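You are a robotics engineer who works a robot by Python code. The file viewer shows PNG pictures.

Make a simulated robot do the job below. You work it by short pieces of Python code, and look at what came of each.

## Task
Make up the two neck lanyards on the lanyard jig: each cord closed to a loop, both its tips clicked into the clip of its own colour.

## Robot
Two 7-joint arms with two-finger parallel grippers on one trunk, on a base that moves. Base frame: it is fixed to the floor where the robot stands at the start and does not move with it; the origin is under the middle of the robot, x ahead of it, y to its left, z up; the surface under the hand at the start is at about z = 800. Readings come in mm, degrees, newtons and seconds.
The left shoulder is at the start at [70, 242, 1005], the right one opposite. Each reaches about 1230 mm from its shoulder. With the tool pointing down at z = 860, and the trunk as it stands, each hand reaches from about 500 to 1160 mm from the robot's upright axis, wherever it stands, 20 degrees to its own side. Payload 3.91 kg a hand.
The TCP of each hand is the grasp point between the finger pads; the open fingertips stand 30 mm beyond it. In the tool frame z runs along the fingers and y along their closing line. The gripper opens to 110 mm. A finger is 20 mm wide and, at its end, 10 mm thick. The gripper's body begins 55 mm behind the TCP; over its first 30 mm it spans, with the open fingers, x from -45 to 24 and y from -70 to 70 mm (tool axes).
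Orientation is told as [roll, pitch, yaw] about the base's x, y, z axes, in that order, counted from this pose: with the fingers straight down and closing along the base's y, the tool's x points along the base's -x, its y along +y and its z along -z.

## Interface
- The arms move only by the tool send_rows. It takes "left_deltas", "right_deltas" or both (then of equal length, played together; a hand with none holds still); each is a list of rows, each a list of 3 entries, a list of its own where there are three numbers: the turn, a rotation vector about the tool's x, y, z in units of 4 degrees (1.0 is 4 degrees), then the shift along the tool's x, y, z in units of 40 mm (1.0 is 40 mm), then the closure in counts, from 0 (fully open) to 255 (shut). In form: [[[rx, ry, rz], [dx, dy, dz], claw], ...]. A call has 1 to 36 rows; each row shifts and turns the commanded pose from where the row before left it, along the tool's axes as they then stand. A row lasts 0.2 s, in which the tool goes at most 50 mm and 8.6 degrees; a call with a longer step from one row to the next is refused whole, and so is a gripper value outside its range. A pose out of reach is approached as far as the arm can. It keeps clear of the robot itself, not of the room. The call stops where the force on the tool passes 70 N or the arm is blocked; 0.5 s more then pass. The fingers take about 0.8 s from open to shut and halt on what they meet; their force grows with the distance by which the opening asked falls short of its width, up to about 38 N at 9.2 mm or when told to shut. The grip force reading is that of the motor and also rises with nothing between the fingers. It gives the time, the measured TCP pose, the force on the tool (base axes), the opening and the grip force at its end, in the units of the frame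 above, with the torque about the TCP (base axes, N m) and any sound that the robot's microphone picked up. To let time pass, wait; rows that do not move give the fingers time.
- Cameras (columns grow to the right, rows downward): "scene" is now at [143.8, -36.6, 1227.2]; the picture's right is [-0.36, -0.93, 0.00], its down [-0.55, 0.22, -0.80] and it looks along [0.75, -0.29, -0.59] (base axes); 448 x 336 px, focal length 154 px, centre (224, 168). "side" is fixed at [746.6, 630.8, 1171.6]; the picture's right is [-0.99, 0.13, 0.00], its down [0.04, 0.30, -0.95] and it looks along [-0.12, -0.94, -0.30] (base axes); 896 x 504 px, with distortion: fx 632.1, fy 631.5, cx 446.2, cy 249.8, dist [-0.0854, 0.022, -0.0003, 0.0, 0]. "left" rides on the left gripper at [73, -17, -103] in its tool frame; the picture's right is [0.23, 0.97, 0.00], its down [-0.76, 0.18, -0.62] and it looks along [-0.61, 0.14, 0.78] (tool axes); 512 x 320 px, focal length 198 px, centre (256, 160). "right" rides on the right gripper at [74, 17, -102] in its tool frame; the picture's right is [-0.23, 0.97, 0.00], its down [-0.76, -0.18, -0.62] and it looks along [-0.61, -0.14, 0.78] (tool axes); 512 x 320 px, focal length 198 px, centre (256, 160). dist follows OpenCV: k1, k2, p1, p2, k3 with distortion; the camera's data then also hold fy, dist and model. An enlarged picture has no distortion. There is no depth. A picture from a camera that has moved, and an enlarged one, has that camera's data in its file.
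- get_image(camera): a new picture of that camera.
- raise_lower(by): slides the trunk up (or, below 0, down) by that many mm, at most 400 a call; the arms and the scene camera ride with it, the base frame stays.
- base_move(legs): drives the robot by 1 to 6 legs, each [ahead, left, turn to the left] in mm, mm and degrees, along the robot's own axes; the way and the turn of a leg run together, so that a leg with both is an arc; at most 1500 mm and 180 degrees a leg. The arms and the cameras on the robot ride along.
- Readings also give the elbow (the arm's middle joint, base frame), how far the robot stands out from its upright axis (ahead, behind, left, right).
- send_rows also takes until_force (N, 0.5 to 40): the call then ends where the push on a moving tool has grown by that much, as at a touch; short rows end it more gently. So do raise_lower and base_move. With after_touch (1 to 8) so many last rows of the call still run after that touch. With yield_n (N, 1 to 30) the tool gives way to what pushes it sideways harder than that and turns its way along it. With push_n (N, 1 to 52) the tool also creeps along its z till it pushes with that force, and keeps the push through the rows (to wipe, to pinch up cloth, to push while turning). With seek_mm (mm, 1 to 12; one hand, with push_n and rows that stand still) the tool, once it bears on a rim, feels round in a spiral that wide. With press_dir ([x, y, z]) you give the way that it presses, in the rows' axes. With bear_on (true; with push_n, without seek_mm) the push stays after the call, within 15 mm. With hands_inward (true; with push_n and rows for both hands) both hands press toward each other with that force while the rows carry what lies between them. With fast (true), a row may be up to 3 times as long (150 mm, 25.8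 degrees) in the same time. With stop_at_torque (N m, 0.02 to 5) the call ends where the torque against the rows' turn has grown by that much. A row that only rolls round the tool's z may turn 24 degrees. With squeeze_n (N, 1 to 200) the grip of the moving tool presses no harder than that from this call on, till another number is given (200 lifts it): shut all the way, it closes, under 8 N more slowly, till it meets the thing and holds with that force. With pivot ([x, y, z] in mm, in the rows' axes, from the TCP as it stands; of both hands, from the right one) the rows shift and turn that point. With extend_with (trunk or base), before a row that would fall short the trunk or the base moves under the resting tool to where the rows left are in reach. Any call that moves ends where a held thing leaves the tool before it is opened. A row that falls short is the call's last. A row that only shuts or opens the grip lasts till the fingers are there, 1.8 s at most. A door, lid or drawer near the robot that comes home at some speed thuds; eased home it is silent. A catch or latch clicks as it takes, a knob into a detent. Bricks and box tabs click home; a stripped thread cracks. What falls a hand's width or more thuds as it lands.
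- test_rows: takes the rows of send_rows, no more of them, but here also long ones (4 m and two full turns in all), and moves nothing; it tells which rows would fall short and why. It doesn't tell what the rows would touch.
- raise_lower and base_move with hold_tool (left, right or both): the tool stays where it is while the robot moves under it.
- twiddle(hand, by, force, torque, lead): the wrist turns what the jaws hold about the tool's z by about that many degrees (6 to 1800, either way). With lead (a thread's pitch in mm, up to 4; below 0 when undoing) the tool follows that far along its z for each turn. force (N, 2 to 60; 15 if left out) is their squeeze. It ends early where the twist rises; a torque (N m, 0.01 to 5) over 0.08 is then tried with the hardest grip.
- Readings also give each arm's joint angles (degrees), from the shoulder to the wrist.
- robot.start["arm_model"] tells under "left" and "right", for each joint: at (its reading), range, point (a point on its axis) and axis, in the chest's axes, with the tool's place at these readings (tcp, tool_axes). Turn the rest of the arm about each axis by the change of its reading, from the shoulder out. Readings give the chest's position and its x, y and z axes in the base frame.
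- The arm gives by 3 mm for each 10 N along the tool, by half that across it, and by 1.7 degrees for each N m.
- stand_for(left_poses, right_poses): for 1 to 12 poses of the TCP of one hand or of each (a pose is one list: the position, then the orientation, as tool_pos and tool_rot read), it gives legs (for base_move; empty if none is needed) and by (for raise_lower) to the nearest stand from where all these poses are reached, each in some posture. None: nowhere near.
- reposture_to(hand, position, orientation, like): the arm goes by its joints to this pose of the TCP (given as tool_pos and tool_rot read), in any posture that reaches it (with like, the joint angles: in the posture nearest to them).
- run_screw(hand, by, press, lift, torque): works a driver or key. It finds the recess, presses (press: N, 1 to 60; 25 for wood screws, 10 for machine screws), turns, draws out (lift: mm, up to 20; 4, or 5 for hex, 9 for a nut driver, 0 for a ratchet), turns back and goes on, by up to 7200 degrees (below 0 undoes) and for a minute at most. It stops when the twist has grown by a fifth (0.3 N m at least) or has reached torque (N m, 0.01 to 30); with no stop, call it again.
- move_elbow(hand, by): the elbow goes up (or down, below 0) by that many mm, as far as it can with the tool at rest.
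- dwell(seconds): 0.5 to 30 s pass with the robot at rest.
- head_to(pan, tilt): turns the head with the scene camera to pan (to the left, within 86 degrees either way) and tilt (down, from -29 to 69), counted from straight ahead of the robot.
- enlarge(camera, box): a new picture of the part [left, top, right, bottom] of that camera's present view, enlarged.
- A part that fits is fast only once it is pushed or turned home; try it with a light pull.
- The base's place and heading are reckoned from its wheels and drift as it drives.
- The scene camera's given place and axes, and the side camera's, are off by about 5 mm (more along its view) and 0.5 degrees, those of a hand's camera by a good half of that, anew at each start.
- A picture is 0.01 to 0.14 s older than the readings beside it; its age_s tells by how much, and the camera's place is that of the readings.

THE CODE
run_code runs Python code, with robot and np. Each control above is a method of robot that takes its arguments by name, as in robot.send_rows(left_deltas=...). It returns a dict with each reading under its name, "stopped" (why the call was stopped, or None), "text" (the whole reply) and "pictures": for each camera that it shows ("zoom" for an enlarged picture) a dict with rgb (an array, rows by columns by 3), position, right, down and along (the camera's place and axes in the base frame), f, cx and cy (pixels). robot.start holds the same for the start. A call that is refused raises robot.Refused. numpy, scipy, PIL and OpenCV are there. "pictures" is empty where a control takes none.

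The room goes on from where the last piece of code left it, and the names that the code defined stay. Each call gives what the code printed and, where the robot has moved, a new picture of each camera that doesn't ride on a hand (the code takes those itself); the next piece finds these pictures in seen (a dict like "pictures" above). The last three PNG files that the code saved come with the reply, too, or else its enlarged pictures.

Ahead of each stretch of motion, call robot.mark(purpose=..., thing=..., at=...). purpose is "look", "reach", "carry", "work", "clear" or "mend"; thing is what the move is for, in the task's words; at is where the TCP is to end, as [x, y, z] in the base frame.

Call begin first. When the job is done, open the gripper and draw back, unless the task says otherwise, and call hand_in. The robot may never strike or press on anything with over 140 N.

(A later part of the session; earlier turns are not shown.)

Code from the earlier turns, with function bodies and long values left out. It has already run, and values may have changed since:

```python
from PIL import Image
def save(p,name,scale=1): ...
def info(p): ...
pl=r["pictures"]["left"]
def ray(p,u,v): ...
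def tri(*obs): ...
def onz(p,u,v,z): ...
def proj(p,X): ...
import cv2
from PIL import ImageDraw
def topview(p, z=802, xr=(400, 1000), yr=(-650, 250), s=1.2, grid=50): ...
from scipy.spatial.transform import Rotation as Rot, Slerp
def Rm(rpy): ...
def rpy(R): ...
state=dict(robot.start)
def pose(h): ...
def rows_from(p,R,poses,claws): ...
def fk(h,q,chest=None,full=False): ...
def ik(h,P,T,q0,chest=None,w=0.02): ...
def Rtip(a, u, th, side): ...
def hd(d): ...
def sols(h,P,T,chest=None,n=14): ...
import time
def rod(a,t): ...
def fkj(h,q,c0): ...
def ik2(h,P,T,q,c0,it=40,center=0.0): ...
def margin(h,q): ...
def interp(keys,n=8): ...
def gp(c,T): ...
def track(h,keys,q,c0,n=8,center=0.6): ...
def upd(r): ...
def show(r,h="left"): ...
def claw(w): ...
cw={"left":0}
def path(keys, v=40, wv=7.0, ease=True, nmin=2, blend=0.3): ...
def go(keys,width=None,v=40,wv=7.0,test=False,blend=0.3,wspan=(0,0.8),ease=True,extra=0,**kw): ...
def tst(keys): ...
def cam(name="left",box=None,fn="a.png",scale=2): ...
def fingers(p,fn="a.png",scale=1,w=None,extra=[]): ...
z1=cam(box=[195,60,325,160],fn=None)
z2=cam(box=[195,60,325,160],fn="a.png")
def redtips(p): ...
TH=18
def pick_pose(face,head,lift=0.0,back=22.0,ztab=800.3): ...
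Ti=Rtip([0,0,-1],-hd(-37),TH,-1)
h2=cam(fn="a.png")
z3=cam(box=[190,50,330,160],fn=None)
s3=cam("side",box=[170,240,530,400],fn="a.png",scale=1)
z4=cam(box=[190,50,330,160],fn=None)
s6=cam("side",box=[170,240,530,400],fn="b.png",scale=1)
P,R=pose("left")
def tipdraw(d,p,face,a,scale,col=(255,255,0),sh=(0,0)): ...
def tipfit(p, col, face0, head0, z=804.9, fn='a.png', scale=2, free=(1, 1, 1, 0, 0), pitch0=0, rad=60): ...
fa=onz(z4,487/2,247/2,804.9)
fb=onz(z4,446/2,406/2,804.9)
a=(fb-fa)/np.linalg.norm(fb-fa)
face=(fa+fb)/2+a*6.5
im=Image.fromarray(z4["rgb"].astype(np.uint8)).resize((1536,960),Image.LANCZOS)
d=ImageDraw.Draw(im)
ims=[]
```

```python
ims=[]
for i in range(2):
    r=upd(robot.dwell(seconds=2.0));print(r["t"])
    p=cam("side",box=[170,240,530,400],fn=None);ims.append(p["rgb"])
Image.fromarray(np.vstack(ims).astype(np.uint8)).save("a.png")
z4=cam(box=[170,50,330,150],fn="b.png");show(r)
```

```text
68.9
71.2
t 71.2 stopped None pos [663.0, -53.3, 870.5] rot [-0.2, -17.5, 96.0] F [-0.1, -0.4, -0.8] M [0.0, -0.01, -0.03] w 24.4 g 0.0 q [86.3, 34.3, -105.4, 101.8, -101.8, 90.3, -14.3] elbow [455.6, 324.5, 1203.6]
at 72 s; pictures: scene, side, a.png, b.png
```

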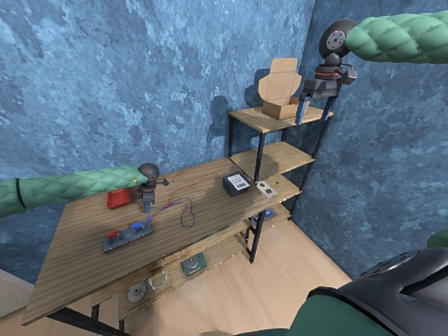

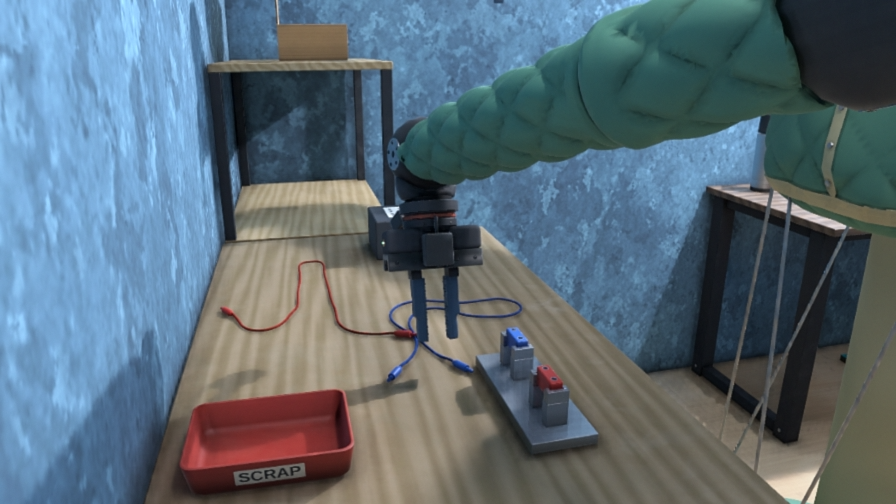

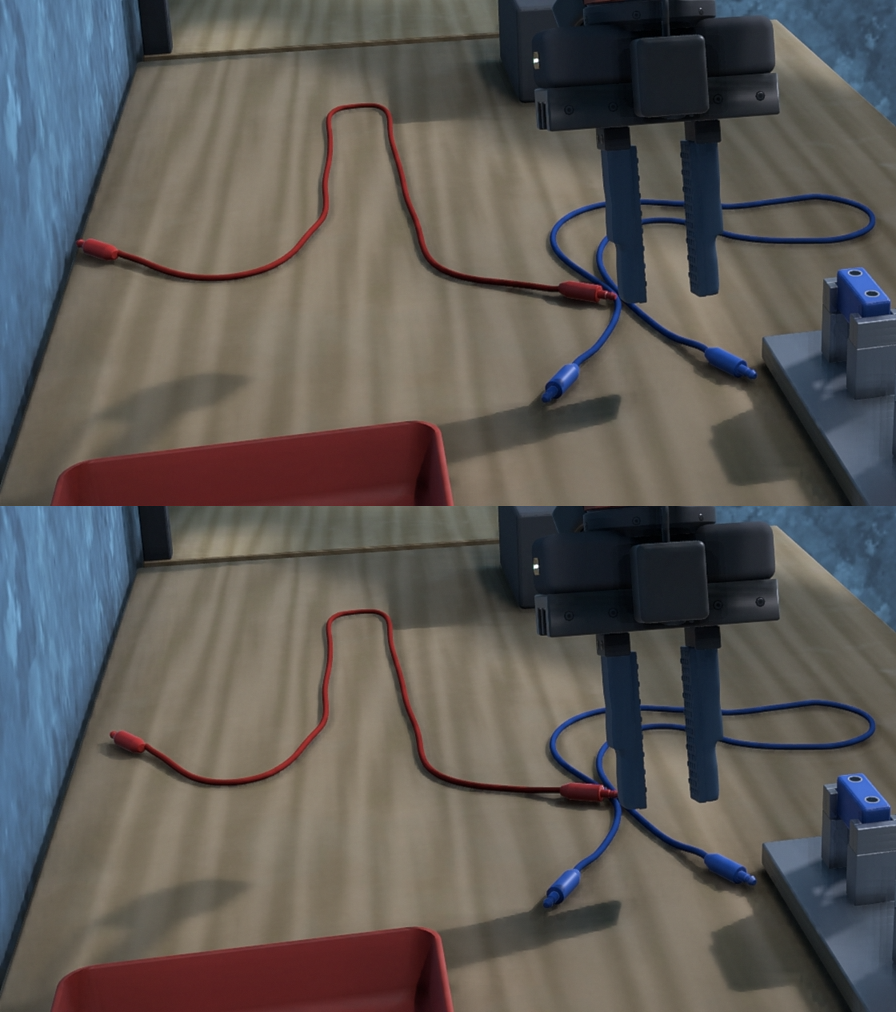

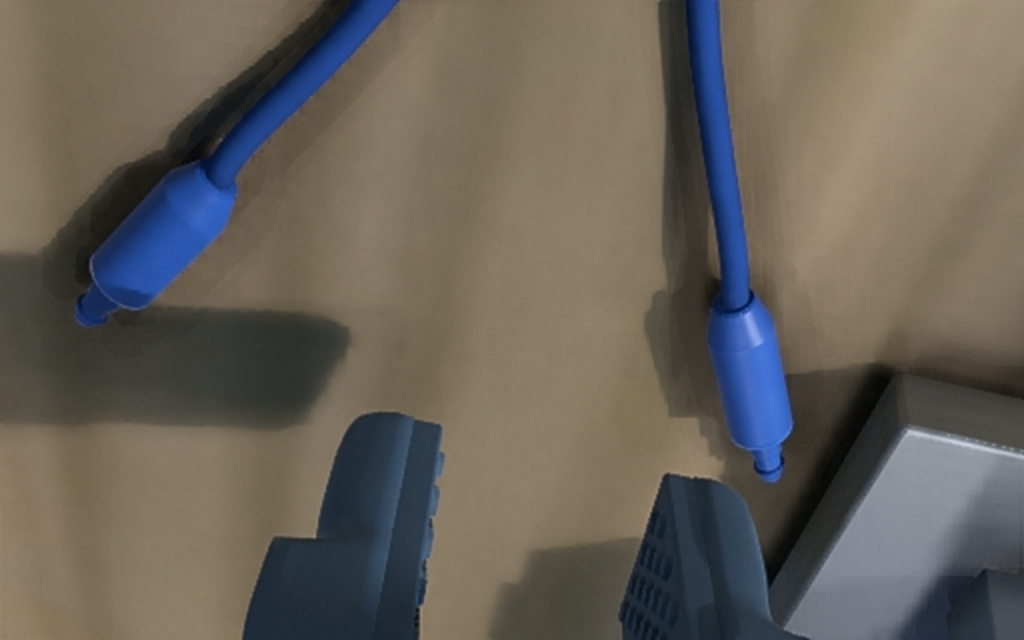

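```python
from scipy import ndimage as ndi
from scipy.optimize import minimize
def cmask(p,col):
    a_=p["rgb"].astype(np.float32);mean=a_.mean(2)+8
    if col=="blue": return np.clip(((a_[...,2]-0.5*(a_[...,0]+a_[...,1]))/mean-0.1)/0.5,0,1)
    return np.clip(((a_[...,0]-0.5*(a_[...,1]+a_[...,2]))/mean-0.35)/0.45,0,1)
TT=np.linspace(0,2*np.pi,16,endpoint=False)
def projs(p,X):
    d=X-np.array(p["position"]);z=d@np.array(p["along"])
    return np.stack([p["cx"]+p["f"]*(d@np.array(p["right"]))/z,p["cy"]+p["f"]*(d@np.array(p["down"]))/z],-1)
PARTS=[[(-23,2.6),(-17.5,4.5),(0,4.5)],[(0,2.1),(6.5,2.2),(9.8,1.3)]]
def sil(p,face,a,shape,off,k=3,parts=PARTS):
    e1=np.cross(a,[0.31,0.2,0.93]);e1/=np.linalg.norm(e1);e2=np.cross(a,e1);ring=np.cos(TT)[:,None]*e1+np.sin(TT)[:,None]*e2
    im=np.zeros((shape[0]*k,shape[1]*k),np.uint8)
    for part in parts:
        pts=projs(p,np.vstack([face+s*a+rr*ring for s,rr in part]))
        hull=cv2.convexHull((((pts-off+0.5)*k-0.5)*16).astype(np.int32));cv2.fillConvexPoly(im,hull,255,cv2.LINE_8,4)
    return cv2.resize(im,(shape[1],shape[0]),interpolation=cv2.INTER_AREA).astype(np.float32)/255
def findtip(p,col,guess,rad=35,z=804.8,fn=None):
    m=cmask(p,col);s=2.0;n=int(2*(rad+35)*s)
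    X=guess[0]+(np.arange(n)[:,None]-n/2)/s+np.zeros((1,n));Y=guess[1]+(np.arange(n)[None,:]-n/2)/s+np.zeros((n,1))
    uv=projs(p,np.stack([X,Y,np.full_like(X,z)],-1)).astype(np.float32)
    tv=cv2.remap(m,uv[...,0],uv[...,1],cv2.INTER_LINEAR)>0.5
    dt=ndi.distance_transform_edt(tv)/s;thick=(dt>3.2)&(np.hypot(X-guess[0],Y-guess[1])<rad+12)
    lab,k=ndi.label(thick)
    if k==0: return None
    cs=[(np.hypot(X[lab==i].mean()-guess[0],Y[lab==i].mean()-guess[1]),i) for i in range(1,k+1) if 25<(lab==i).sum()<900]
    if not cs: return None
    i=min(cs)[1];Q=np.c_[X[lab==i],Y[lab==i]];c=Q.mean(0);ax=np.linalg.svd(Q-c,full_matrices=False)[2][0]
    def cover(sg):
        D=np.stack([X-c[0],Y-c[1]],-1);al=D@ax*sg;la=np.abs(D@np.array([-ax[1],ax[0]]));return (tv&(al>24)&(al<33)&(la<9)).sum()
    if cover(1)>cover(-1): ax=-ax
    h0=np.degrees(np.arctan2(ax[1],ax[0]));f0=c+ax*10
    c3=np.r_[c,z];uvc=proj(p,c3);pr=int(30*p["f"]/((c3-p["position"])@p["along"]))
    x0,y0=max(0,int(uvc[0])-pr),max(0,int(uvc[1])-pr);sub=m[y0:int(uvc[1])+pr,x0:int(uvc[0])+pr]
    def cost(x): return (sil(p,np.array([x[0],x[1],z]),hd(x[2]),sub.shape,np.array([x0,y0]),k=2)*(1-2*sub)).sum()
    x=np.array([f0[0],f0[1],h0]);res=minimize(cost,x,method="Nelder-Mead",options=dict(initial_simplex=np.vstack([x,x+np.diag([1.5,1.5,6])]),xatol=0.05,fatol=0.5,maxfev=120))
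    x=res.x;S=sil(p,np.array([x[0],x[1],z]),hd(x[2]),sub.shape,np.array([x0,y0]));q=float((S*sub).sum()/S.sum())
    if fn:
        im=Image.fromarray(p["rgb"].astype(np.uint8));im=im.resize((im.width*2,im.height*2),Image.LANCZOS);tipdraw(ImageDraw.Draw(im),p,[x[0],x[1],z],hd(x[2]),2);im.save(fn)
    return x,q
t0=time.time();z4=cam(box=[170,50,330,150],fn=None)
print(findtip(z4,"blue",[635,-40],fn="a.png"),findtip(z4,"blue",[715,-40]),time.time()-t0)
p=cam("side",box=[340,305,490,390],fn=None);print(findtip(p,"blue",[640,-40],fn="b.png"),findtip(p,"blue",[720,-40]))
print("jig corner",onz(z4,910/2,430/2,811),onz(z4,775/2,625/2,811),onz(z4,900/2,378/2,800.3))
zc=cam(box=[290,160,370,210],fn="c.png")
```

```text
(array([629.67, -36.46, 125.51]), 0.9894344210624695) (array([719.79, -28.79,  61.83]), 0.9906435608863831) 16.982232570648193
(array([633.98, -40.17, 126.04]), 0.9900124073028564) (array([723.42, -33.24,  61.61]), 0.9647680521011353)
jig corner [612.72 -48.71 811.  ] [609.96  -1.96 811.  ] [613.17 -48.47 800.3 ]
at 77 s; pictures: a.png, b.png, c.png
```

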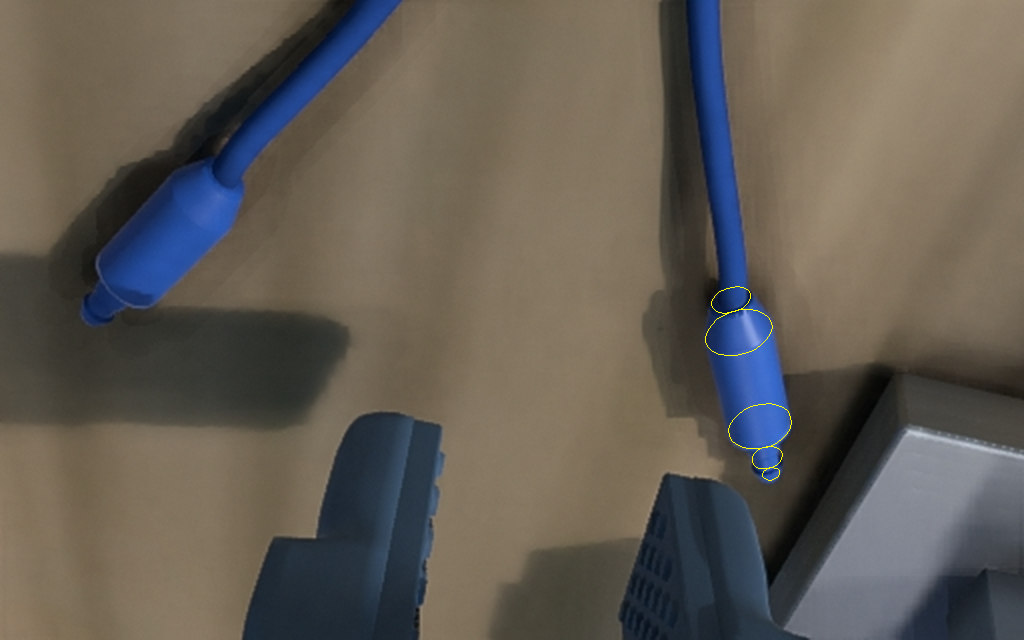

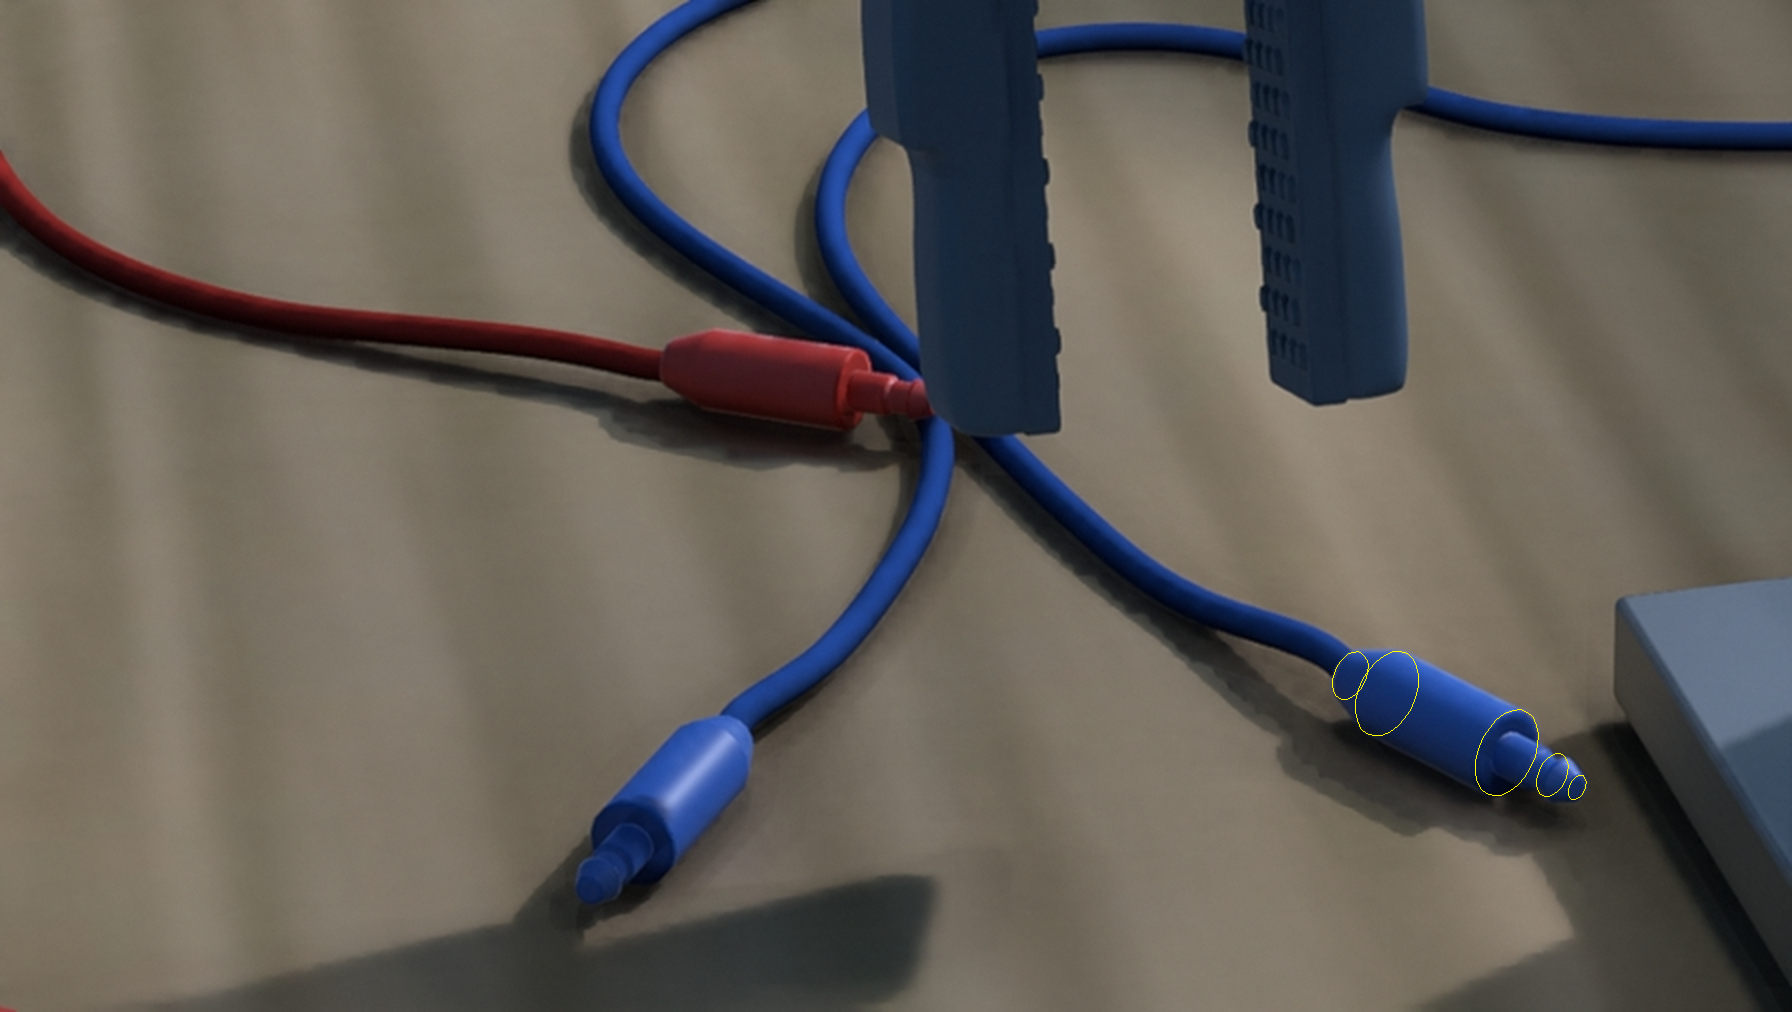

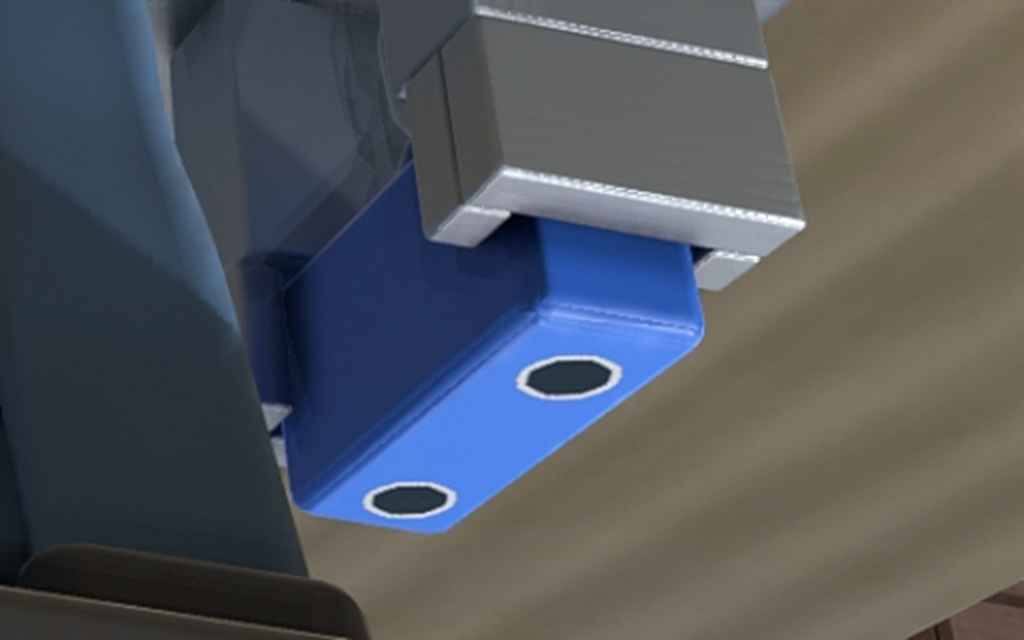

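```python
cv2.setNumThreads(1)
def camR(p): 
    M=np.c_[p["right"],p["down"],p["along"]];u,_,vt=np.linalg.svd(M);return u@vt
obs=[(pl,[774.5,32.5,1151.4],[0.1,0.1,0]),(z1,[542.8,-180.1,877.6],[0,-0.2,45.7]),(z2,[534.9,-175.6,829.8],[0.1,0.1,46.9]),(z4,[663,-53.3,870.5],[-0.2,-17.5,96])]
Ms=[Rm(o[2]).T@camR(o[0]) for o in obs];MR=Rot.from_matrix(Ms).mean().as_matrix()
for o,M in zip(obs,Ms): print(Rot.from_matrix(M@MR.T).as_rotvec(degrees=True),Rm(o[2]).T@(o[0]["position"]-np.array(o[1])))
MT=np.array([74.0,-15.8,-102.3])
def vpose(p):
    R=camR(p)@MR.T;return np.array(p["position"])-R@MT,R
def fingers(p,fn="a.png",scale=2,w=None,extra=[],tips=[],ret=False):
    P,R=vpose(p);w=state["left_width"] if w is None else w
    im=Image.fromarray(p["rgb"].astype(np.uint8)).resize((int(p["rgb"].shape[1]*scale),int(p["rgb"].shape[0]*scale)),Image.LANCZOS);d=ImageDraw.Draw(im)
    def L(a,b,c=(255,255,0)): d.line([tuple((proj(p,P+R@np.array(a))+0.5)*scale),tuple((proj(p,P+R@np.array(b))+0.5)*scale)],fill=c)
    for s in(1,-1):
        y0=s*w/2;y1=s*(w/2+10)
        L([10,y0,30],[10,y1,30]);L([10,y0,30],[10,y0,-30]);L([10,y1,30],[10,y1,5]);L([10,y0,30],[-10,y0,30]);L([-10,y0,30],[-10,y0,0])
    for X in extra:
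        u,v=(proj(p,X)+0.5)*scale;d.line([(u-8,v),(u+8,v)],fill=(0,255,0));d.line([(u,v-8),(u,v+8)],fill=(0,255,0))
    for f,a in tips: tipdraw(d,p,f,a,scale,col=(255,160,0))
    im.save(fn)
zf=cam(box=[205,105,305,185],fn=None);fingers(zf,"a.png",3,w=25.2);print(vpose(zf)[0],rpy(vpose(zf)[1]))
fingers(pl,"b.png",3,w=110)
print("holes",onz(zc,569/2,377/2,859.5),onz(zc,410/2,499/2,859.5))
```

```text
[ 0.   -0.09 -0.04] [  74.08  -16.52 -101.7 ]
[-0.1   0.04 -0.12] [  74.46  -17.54 -101.76]
[-0.06  0.15  0.03] [  75.47  -17.28 -101.1 ]
[ 0.16 -0.1   0.13] [  75.48  -16.42 -101.54]
[664.17 -54.19 869.49] [ -0.32 -17.6   95.87]
holes [574.81 -16.98 859.5 ] [572.45   6.33 859.5 ]
at 79 s; pictures: a.png, b.png
```

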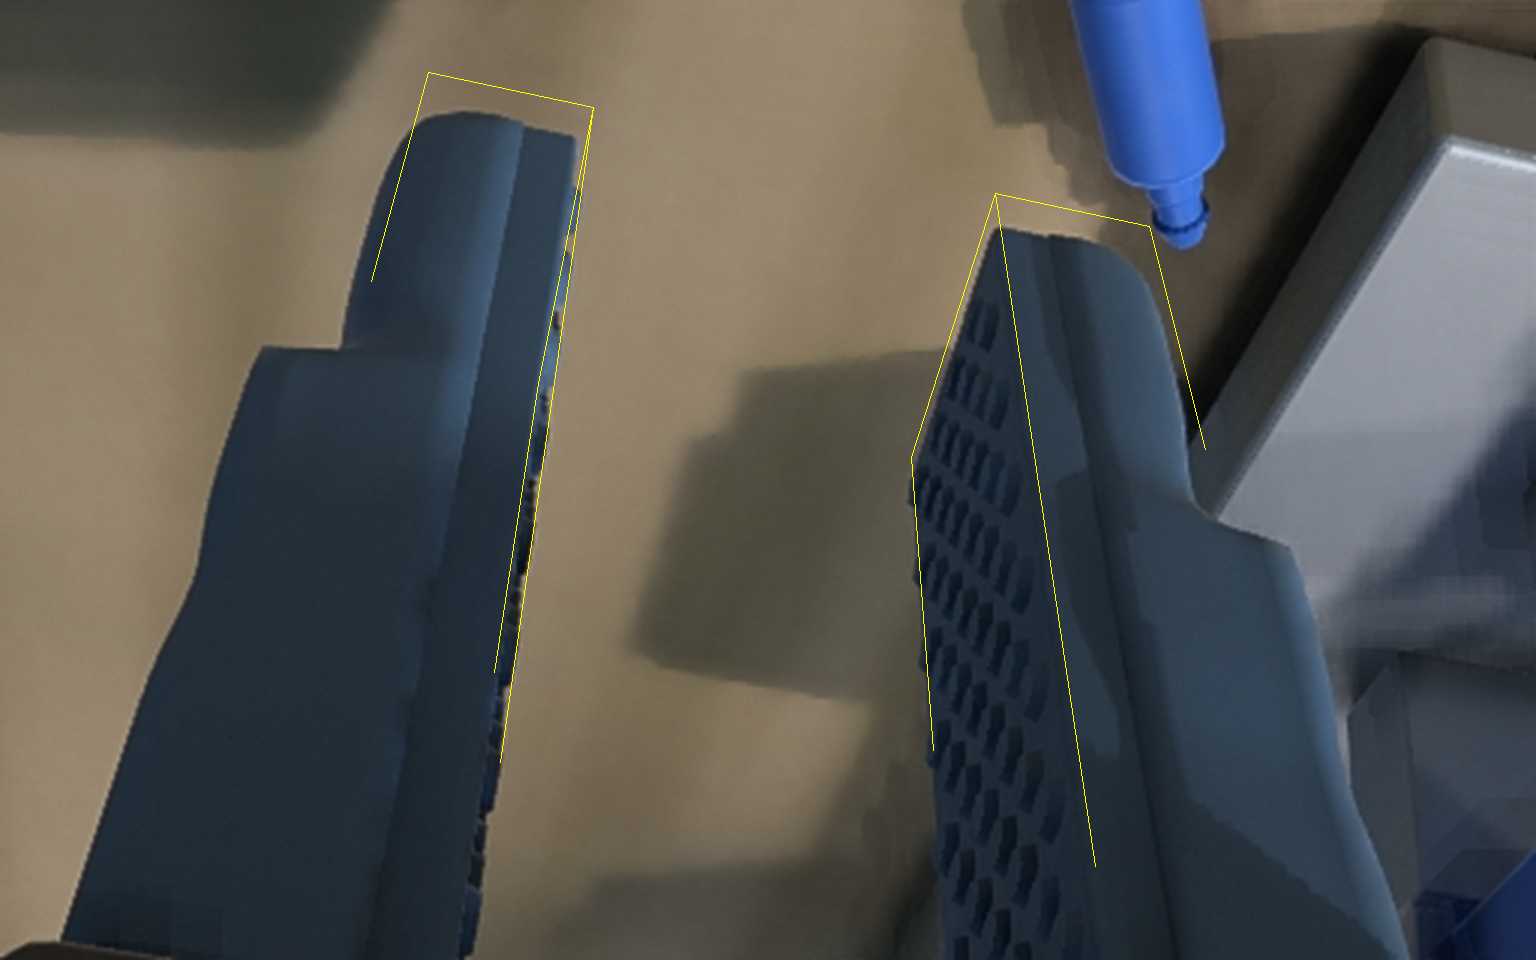

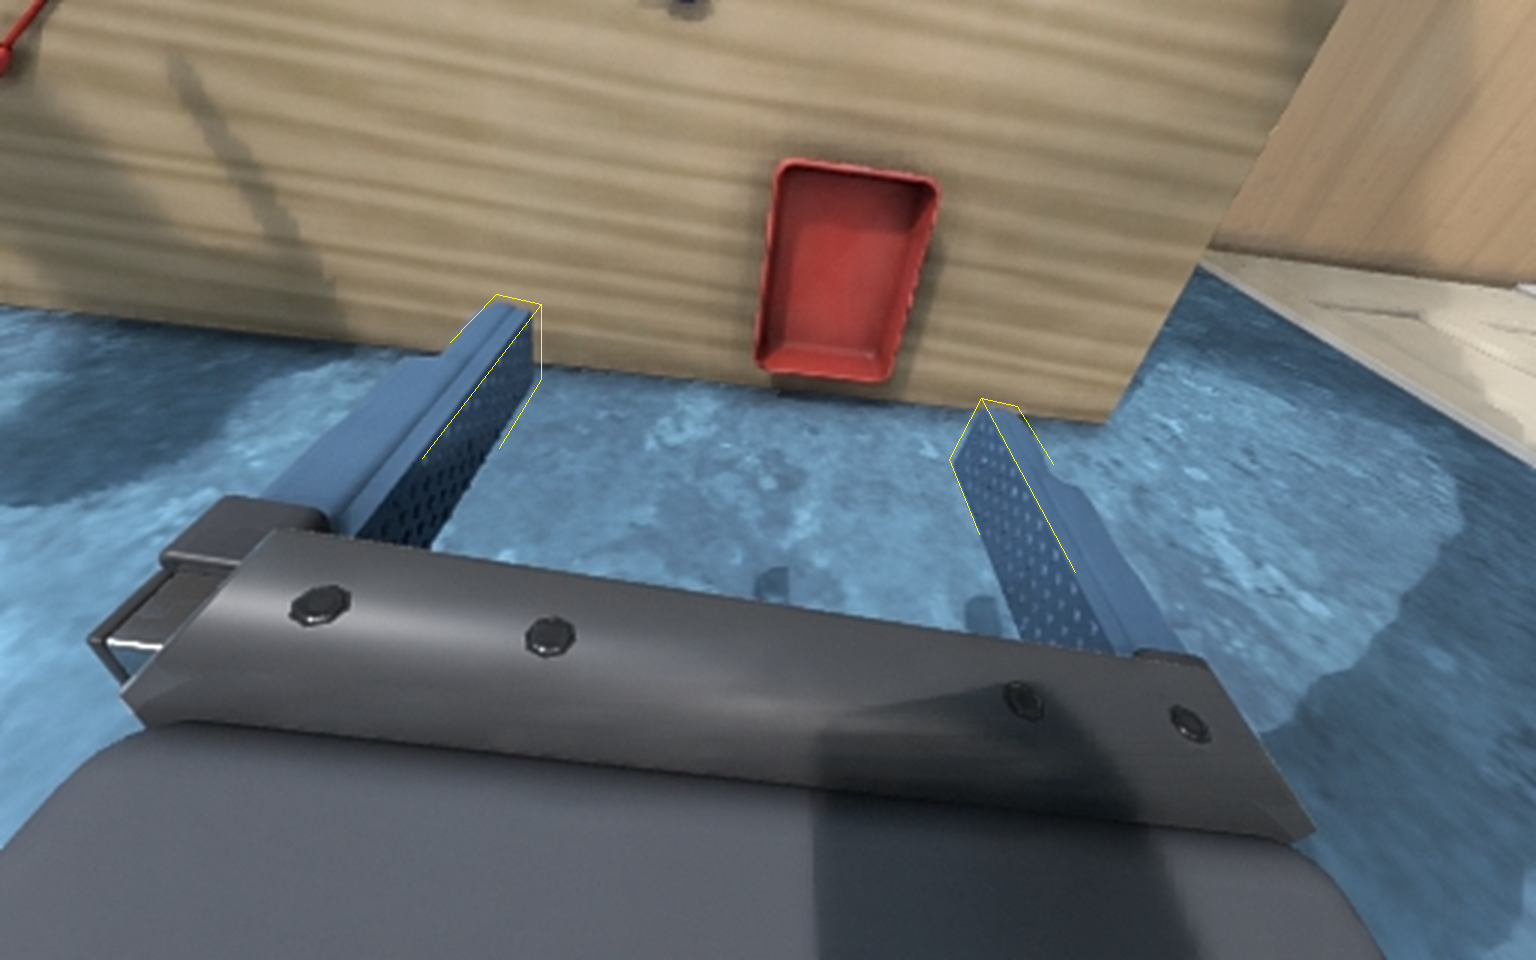

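```python
MT=np.array([75.3,-15.5,-101.6])
def go(keys,width=None,v=40,wv=7.0,test=False,blend=0.3,wspan=(0,0.8),ease=True,extra=0,start=None,**kw):
    h="left"
    if start is None: start=vpose(robot.get_image(camera="left")["pictures"]["left"])
    p,R=start;ps=path([(p,R)]+keys,v,wv,blend=blend,ease=ease);ps+=[ps[-1]]*extra;n=len(ps)
    c1=cw[h] if width is None else claw(width)
    cs=[cw[h]+(c1-cw[h])*np.clip(((i+1)/n-wspan[0])/(wspan[1]-wspan[0]),0,1) for i in range(n)]
    rows=rows_from(p,R,ps,cs)
    if test:
        print(n,"rows",robot.test_rows(left_deltas=rows[:36])["text"]);return
    for i in range(0,n,36):
        r=upd(robot.send_rows(left_deltas=rows[i:i+36],**kw))
        if r["stopped"]: break
    cw[h]=c1;show(r);print("   target",np.round(keys[-1][0],1),rpy(keys[-1][1]),n,"rows");return r
z4=cam(box=[170,50,330,150],fn=None);x,q=findtip(z4,"blue",[635,-44]);print(x,q)
assert q>0.9 and np.hypot(x[0]-629.7,x[1]+36.5)<3
f=x[:2]+1.2*hd(x[2]-90)[:2]
robot.mark(purpose="reach",thing="near tip of the blue cord",at=[float(v) for v in pick_pose(f,x[2])[0]])
r=go([pick_pose(f,x[2],lift=22),pick_pose(f,x[2],lift=3)],width=19.5,v=15,wv=7,wspan=(0,0.4),start=vpose(z4))
z5=cam(box=[205,90,305,170],fn=None);x5,q=findtip(z5,"blue",x[:2]-10*hd(x[2])[:2]);print(x5,q,vpose(z5)[0],rpy(vpose(z5)[1]))
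fingers(z5,"a.png",2,tips=[(np.r_[x5[:2],804.8],hd(x5[2]))])
s=cam("side",box=[425,335,505,390],fn="b.png",scale=1)
```

```text
[630.   -35.52 125.26] 0.9901649355888367
t 83.7 stopped None pos [642.1, -55.2, 831.0] rot [0.0, -18.2, 125.1] F [0.4, 0.6, -0.4] M [-0.01, 0.01, -0.02] w 20.0 g 0.1 q [81.7, 34.2, -103.6, 98.9, -96.4, 90.7, 11.9] elbow [448.2, 323.5, 1167.0]
    ["left joints allow a turn about the tool's z of: [180.0, -160.0]"]
   target [643.5 -52.6 834.9] [  0.   -18.   125.26] 8 rows
[629.98 -34.08 125.03] 0.9778773188591003 [643.97 -53.39 832.29] [  0.   -18.08 125.21]
at 84 s; pictures: scene, side, a.png, b.png
```

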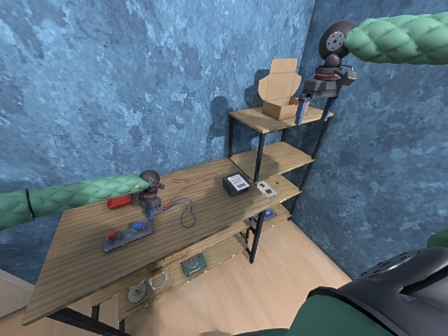

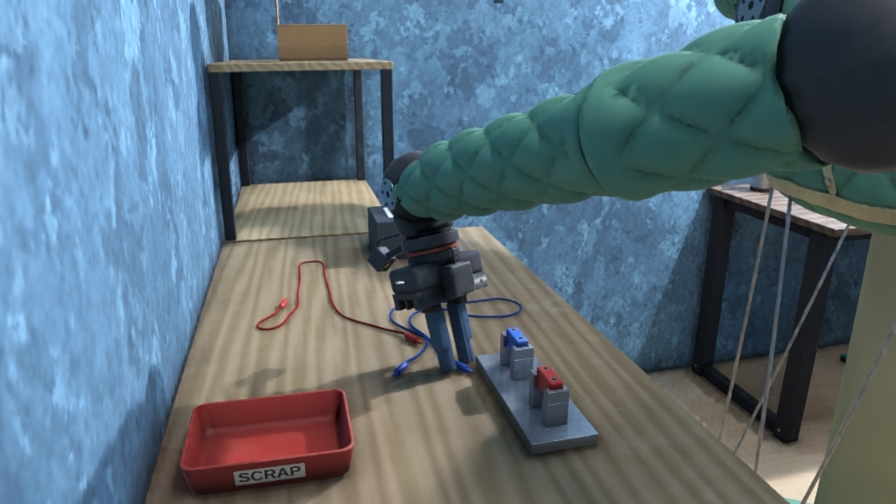

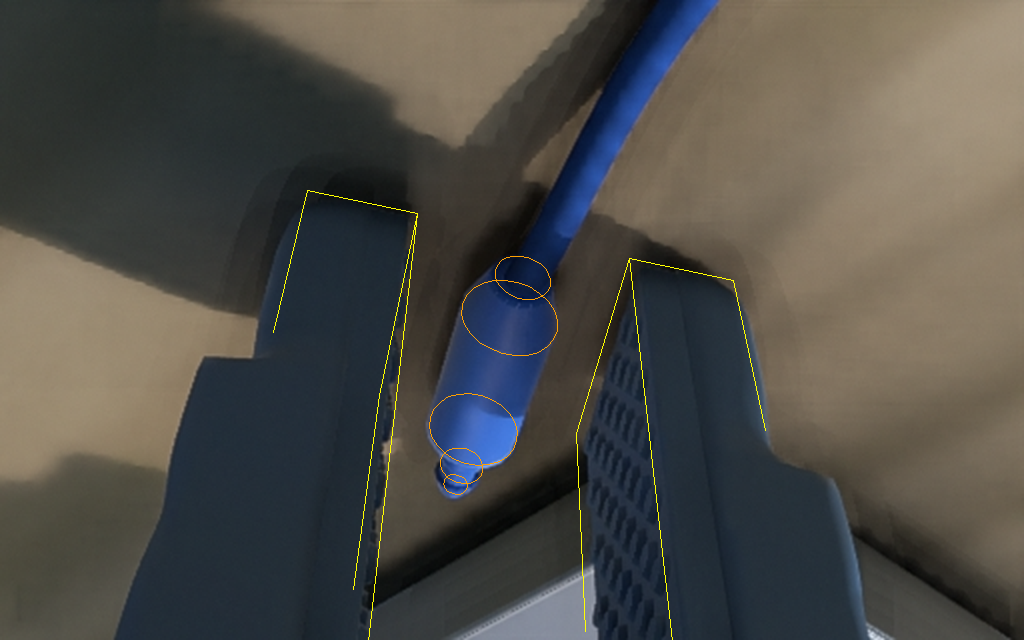

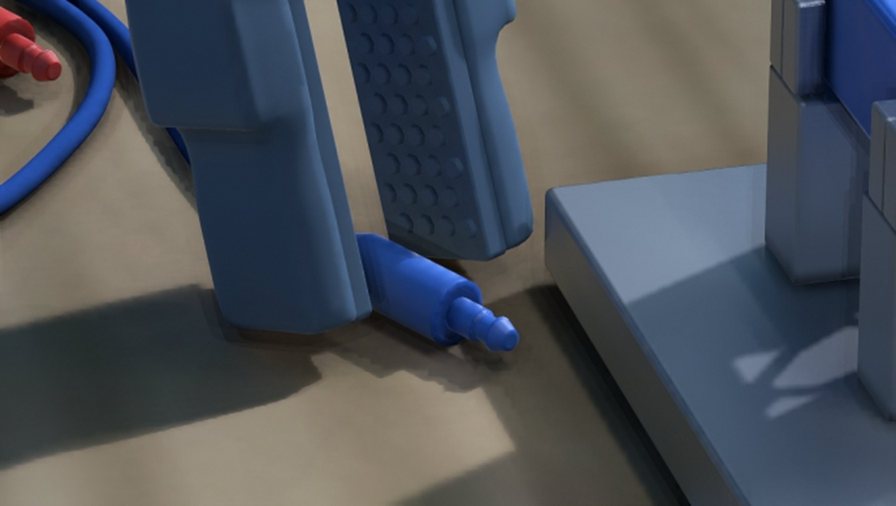

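```python
P,R=vpose(z5);Cm=P+10*R[:,0]+30*R[:,2];print("corner",Cm,"back",(np.r_[x5[:2],0]-Cm)@hd(x5[2]),"lateral",(np.r_[x5[:2],0]-Cm)@hd(x5[2]+90))
tp=pick_pose(x5[:2],x5[2],lift=0.4)
r=go([tp,pick_pose(x5[:2],x5[2],lift=-4)],v=1.5,ease=False,blend=0,until_force=2.5,start=(P,R))
z6=cam(box=[205,90,305,170],fn=None);x6,q=findtip(z6,"blue",x5[:2]-10*hd(x5[2])[:2]);P,R=vpose(z6);Cm=P+10*R[:,0]+30*R[:,2]
print(x6,q,"corner",Cm,"back",(np.r_[x6[:2],0]-Cm)@hd(x6[2]),"lateral",(np.r_[x6[:2],0]-Cm)@hd(x6[2]+90))
fingers(z6,"a.png",2,tips=[(np.r_[x6[:2],804.8],hd(x6[2]))])
```

```text
corner [644.08 -53.55 800.67] back 24.042011312553065 lateral 0.37198610241469954
t 88.2 stopped stopped in row 4 (left hand): the force on the tool changed by as much as was asked; the commanded pose now lies on the row's line, as far along as the tool got pos [642.2, -53.3, 831.4] rot [0.0, -18.2, 125.1] F [-0.1, 0.1, 2.5] M [-0.01, 0.01, -0.01] w 20.0 g 0.0 q [81.7, 34.3, -103.6, 99.0, -96.5, 90.7, 11.9] elbow [448.2, 323.5, 1167.0]
    ["left joints allow a turn about the tool's z of: [180.0, -160.0]", "stopped in row 4 (left hand): the force on the tool changed by as much as was asked; the commanded pose now lies on the row's line, as far along as the tool got"]
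   target [642.5 -51.9 827.9] [  0.   -18.   125.03] 5 rows
[627.96 -33.18 125.06] 0.9740567803382874 corner [641.05 -51.78 800.27] back 22.739370005275244 lateral 0.0236540448315706
at 89 s; pictures: scene, side, a.png
```

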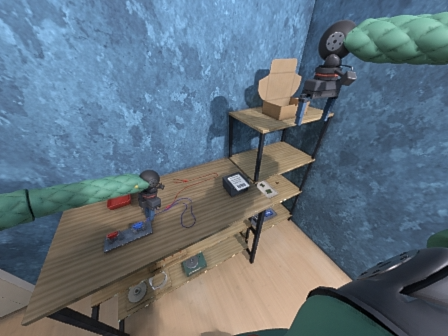

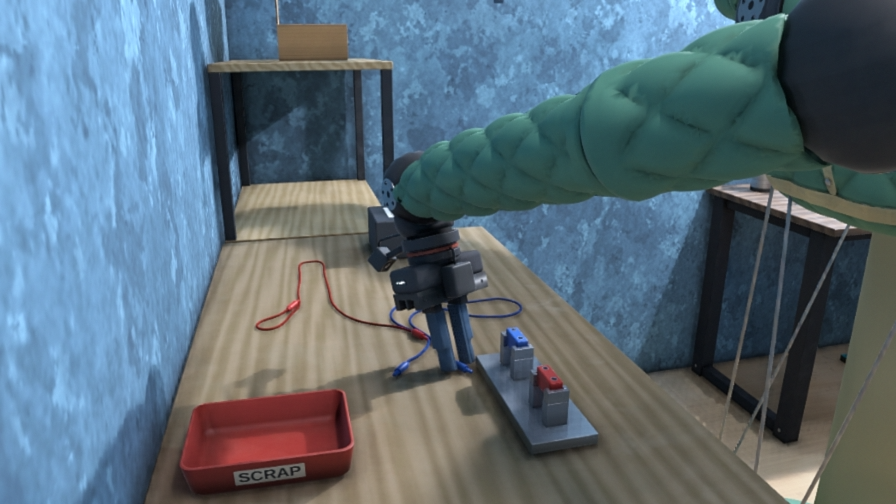

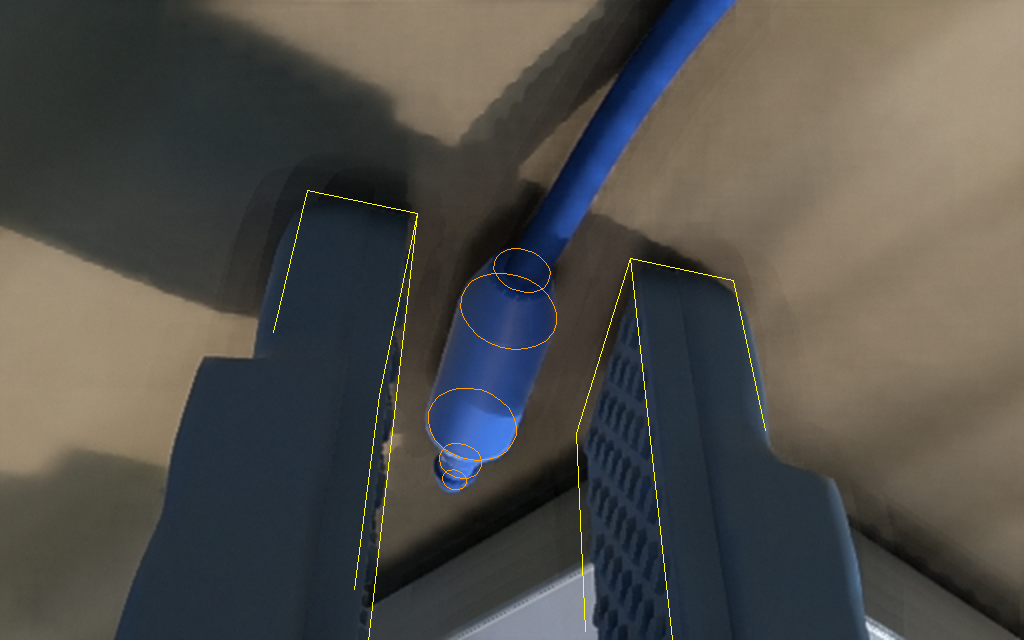

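```python
def shut(n=3,**kw):
    P,R=pose("left");d=R.T@np.array([0,0,0.3])/40
    r=upd(robot.send_rows(left_deltas=[[[0,0,0],[float(v) for v in d],int(claw(11))]]+[[[0,0,0],[0,0,0],255]],**kw));cw["left"]=255;show(r);return r
r=shut()
z7=cam(box=[215,110,295,170],fn=None);fingers(z7,"a.png",2)
s=cam("side",box=[425,335,505,390],fn="b.png",scale=1)
```

```text
t 92.2 stopped None pos [642.0, -53.2, 831.4] rot [0.0, -18.3, 125.3] F [-0.5, 0.0, 1.1] M [0.01, -0.02, -0.02] w 7.5 g 38.3 q [81.7, 34.2, -103.6, 98.9, -96.5, 90.8, 11.9] elbow [448.2, 323.5, 1167.0]
    ["left joints allow a turn about the tool's z of: [180.0, -160.0]"]
at 93 s; pictures: scene, side, a.png, b.png
```

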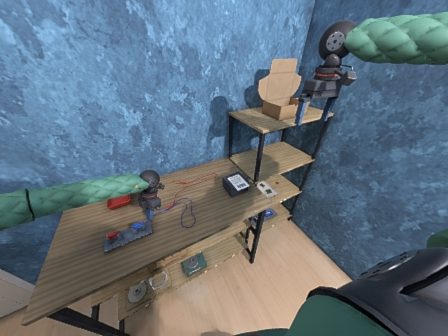

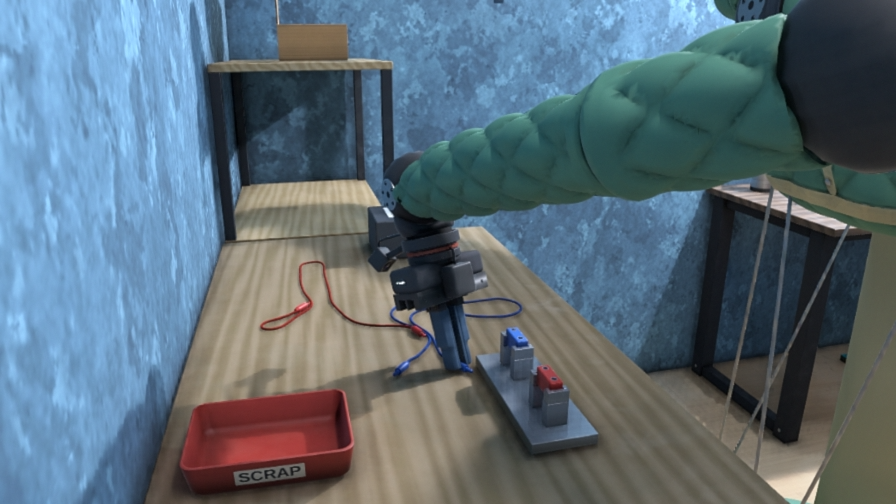

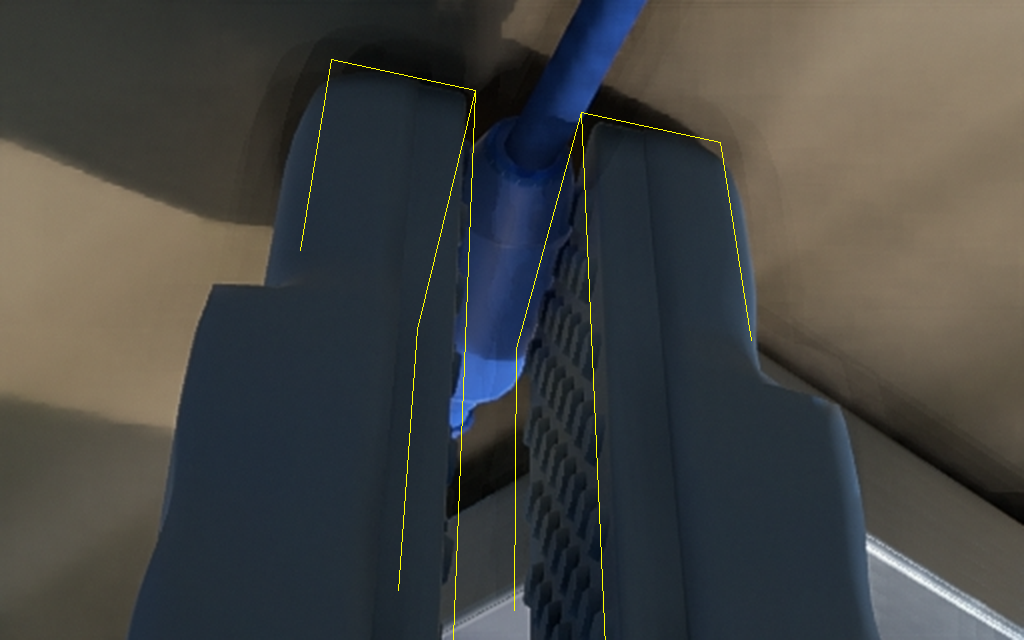

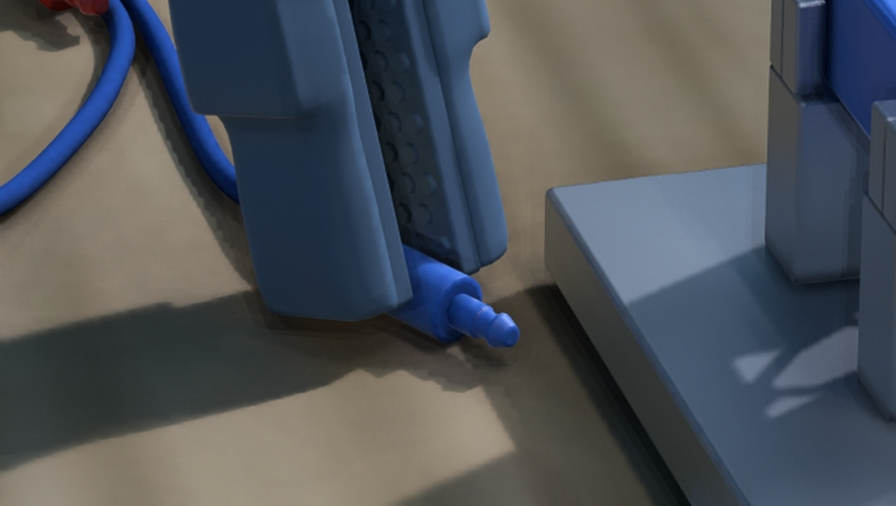

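```python
def inhand(back=23.0,th=TH):
    t=np.radians(th);a=np.array([-np.cos(t),0,np.sin(t)]);u=np.array([-np.sin(t),0,-np.cos(t)])
    return np.array([10,0,30])+back*a+4.5*u,a
FT,AT=inhand(23.0);print(FT,AT)
def fp(face,T): return (np.array(face,float)-T@FT,T)
def sl(Ra,Rb,s): return Slerp([0,1],Rot.from_matrix([Ra,Rb]))(s).as_matrix()
HB_R=np.array([574.8,-17.0,859.5]);HB_L=np.array([572.4,6.3,859.5])
P,R=vpose(z7);f0=P+R@FT
keys=[fp(f0+[3,-2,45],sl(R,Ti,0.08)),fp([612,-30,895],sl(R,Ti,0.5)),fp([585,-20,895],sl(R,Ti,0.9)),fp(HB_R+[0,0,20],Ti)]
go(keys,test=True,start=(P,R),v=25,wv=6.5)
robot.mark(purpose="carry",thing="near tip of the blue cord",at=[float(v) for v in fp(HB_R,Ti)[0]])
r=go(keys,start=(P,R),v=25,wv=6.5)
z8=cam(box=[205,110,305,190],fn=None);P,R=vpose(z8);print(P+R@FT,rpy(R));fingers(z8,"a.png",2,extra=[HB_R,HB_L],tips=[(P+R@FT,R@AT)])
s8=cam("side",box=[475,295,555,355],fn="b.png",scale=1)
```

```text
[-13.26   0.    32.83] [-0.95  0.    0.31]
17 rows every row is in reach
t 99.9 stopped None pos [554.6, -1.8, 901.6] rot [1.0, 71.9, 144.2] F [-0.3, -0.3, -0.7] M [0.02, -0.01, -0.02] w 7.5 g 38.1 q [12.8, 57.4, -38.7, 130.3, -164.3, 28.0, 38.0] elbow [89.3, 492.7, 945.8]
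    ["left joints allow a turn about the tool's z of: [210.0, -210.0]"]
   target [553.1  -0.7 902.3] [  0.  72. 143.] 17 rows
[576.11 -16.02 877.97] [  0.65  71.99 143.76]
at 101 s; pictures: scene, side, a.png, b.png
```

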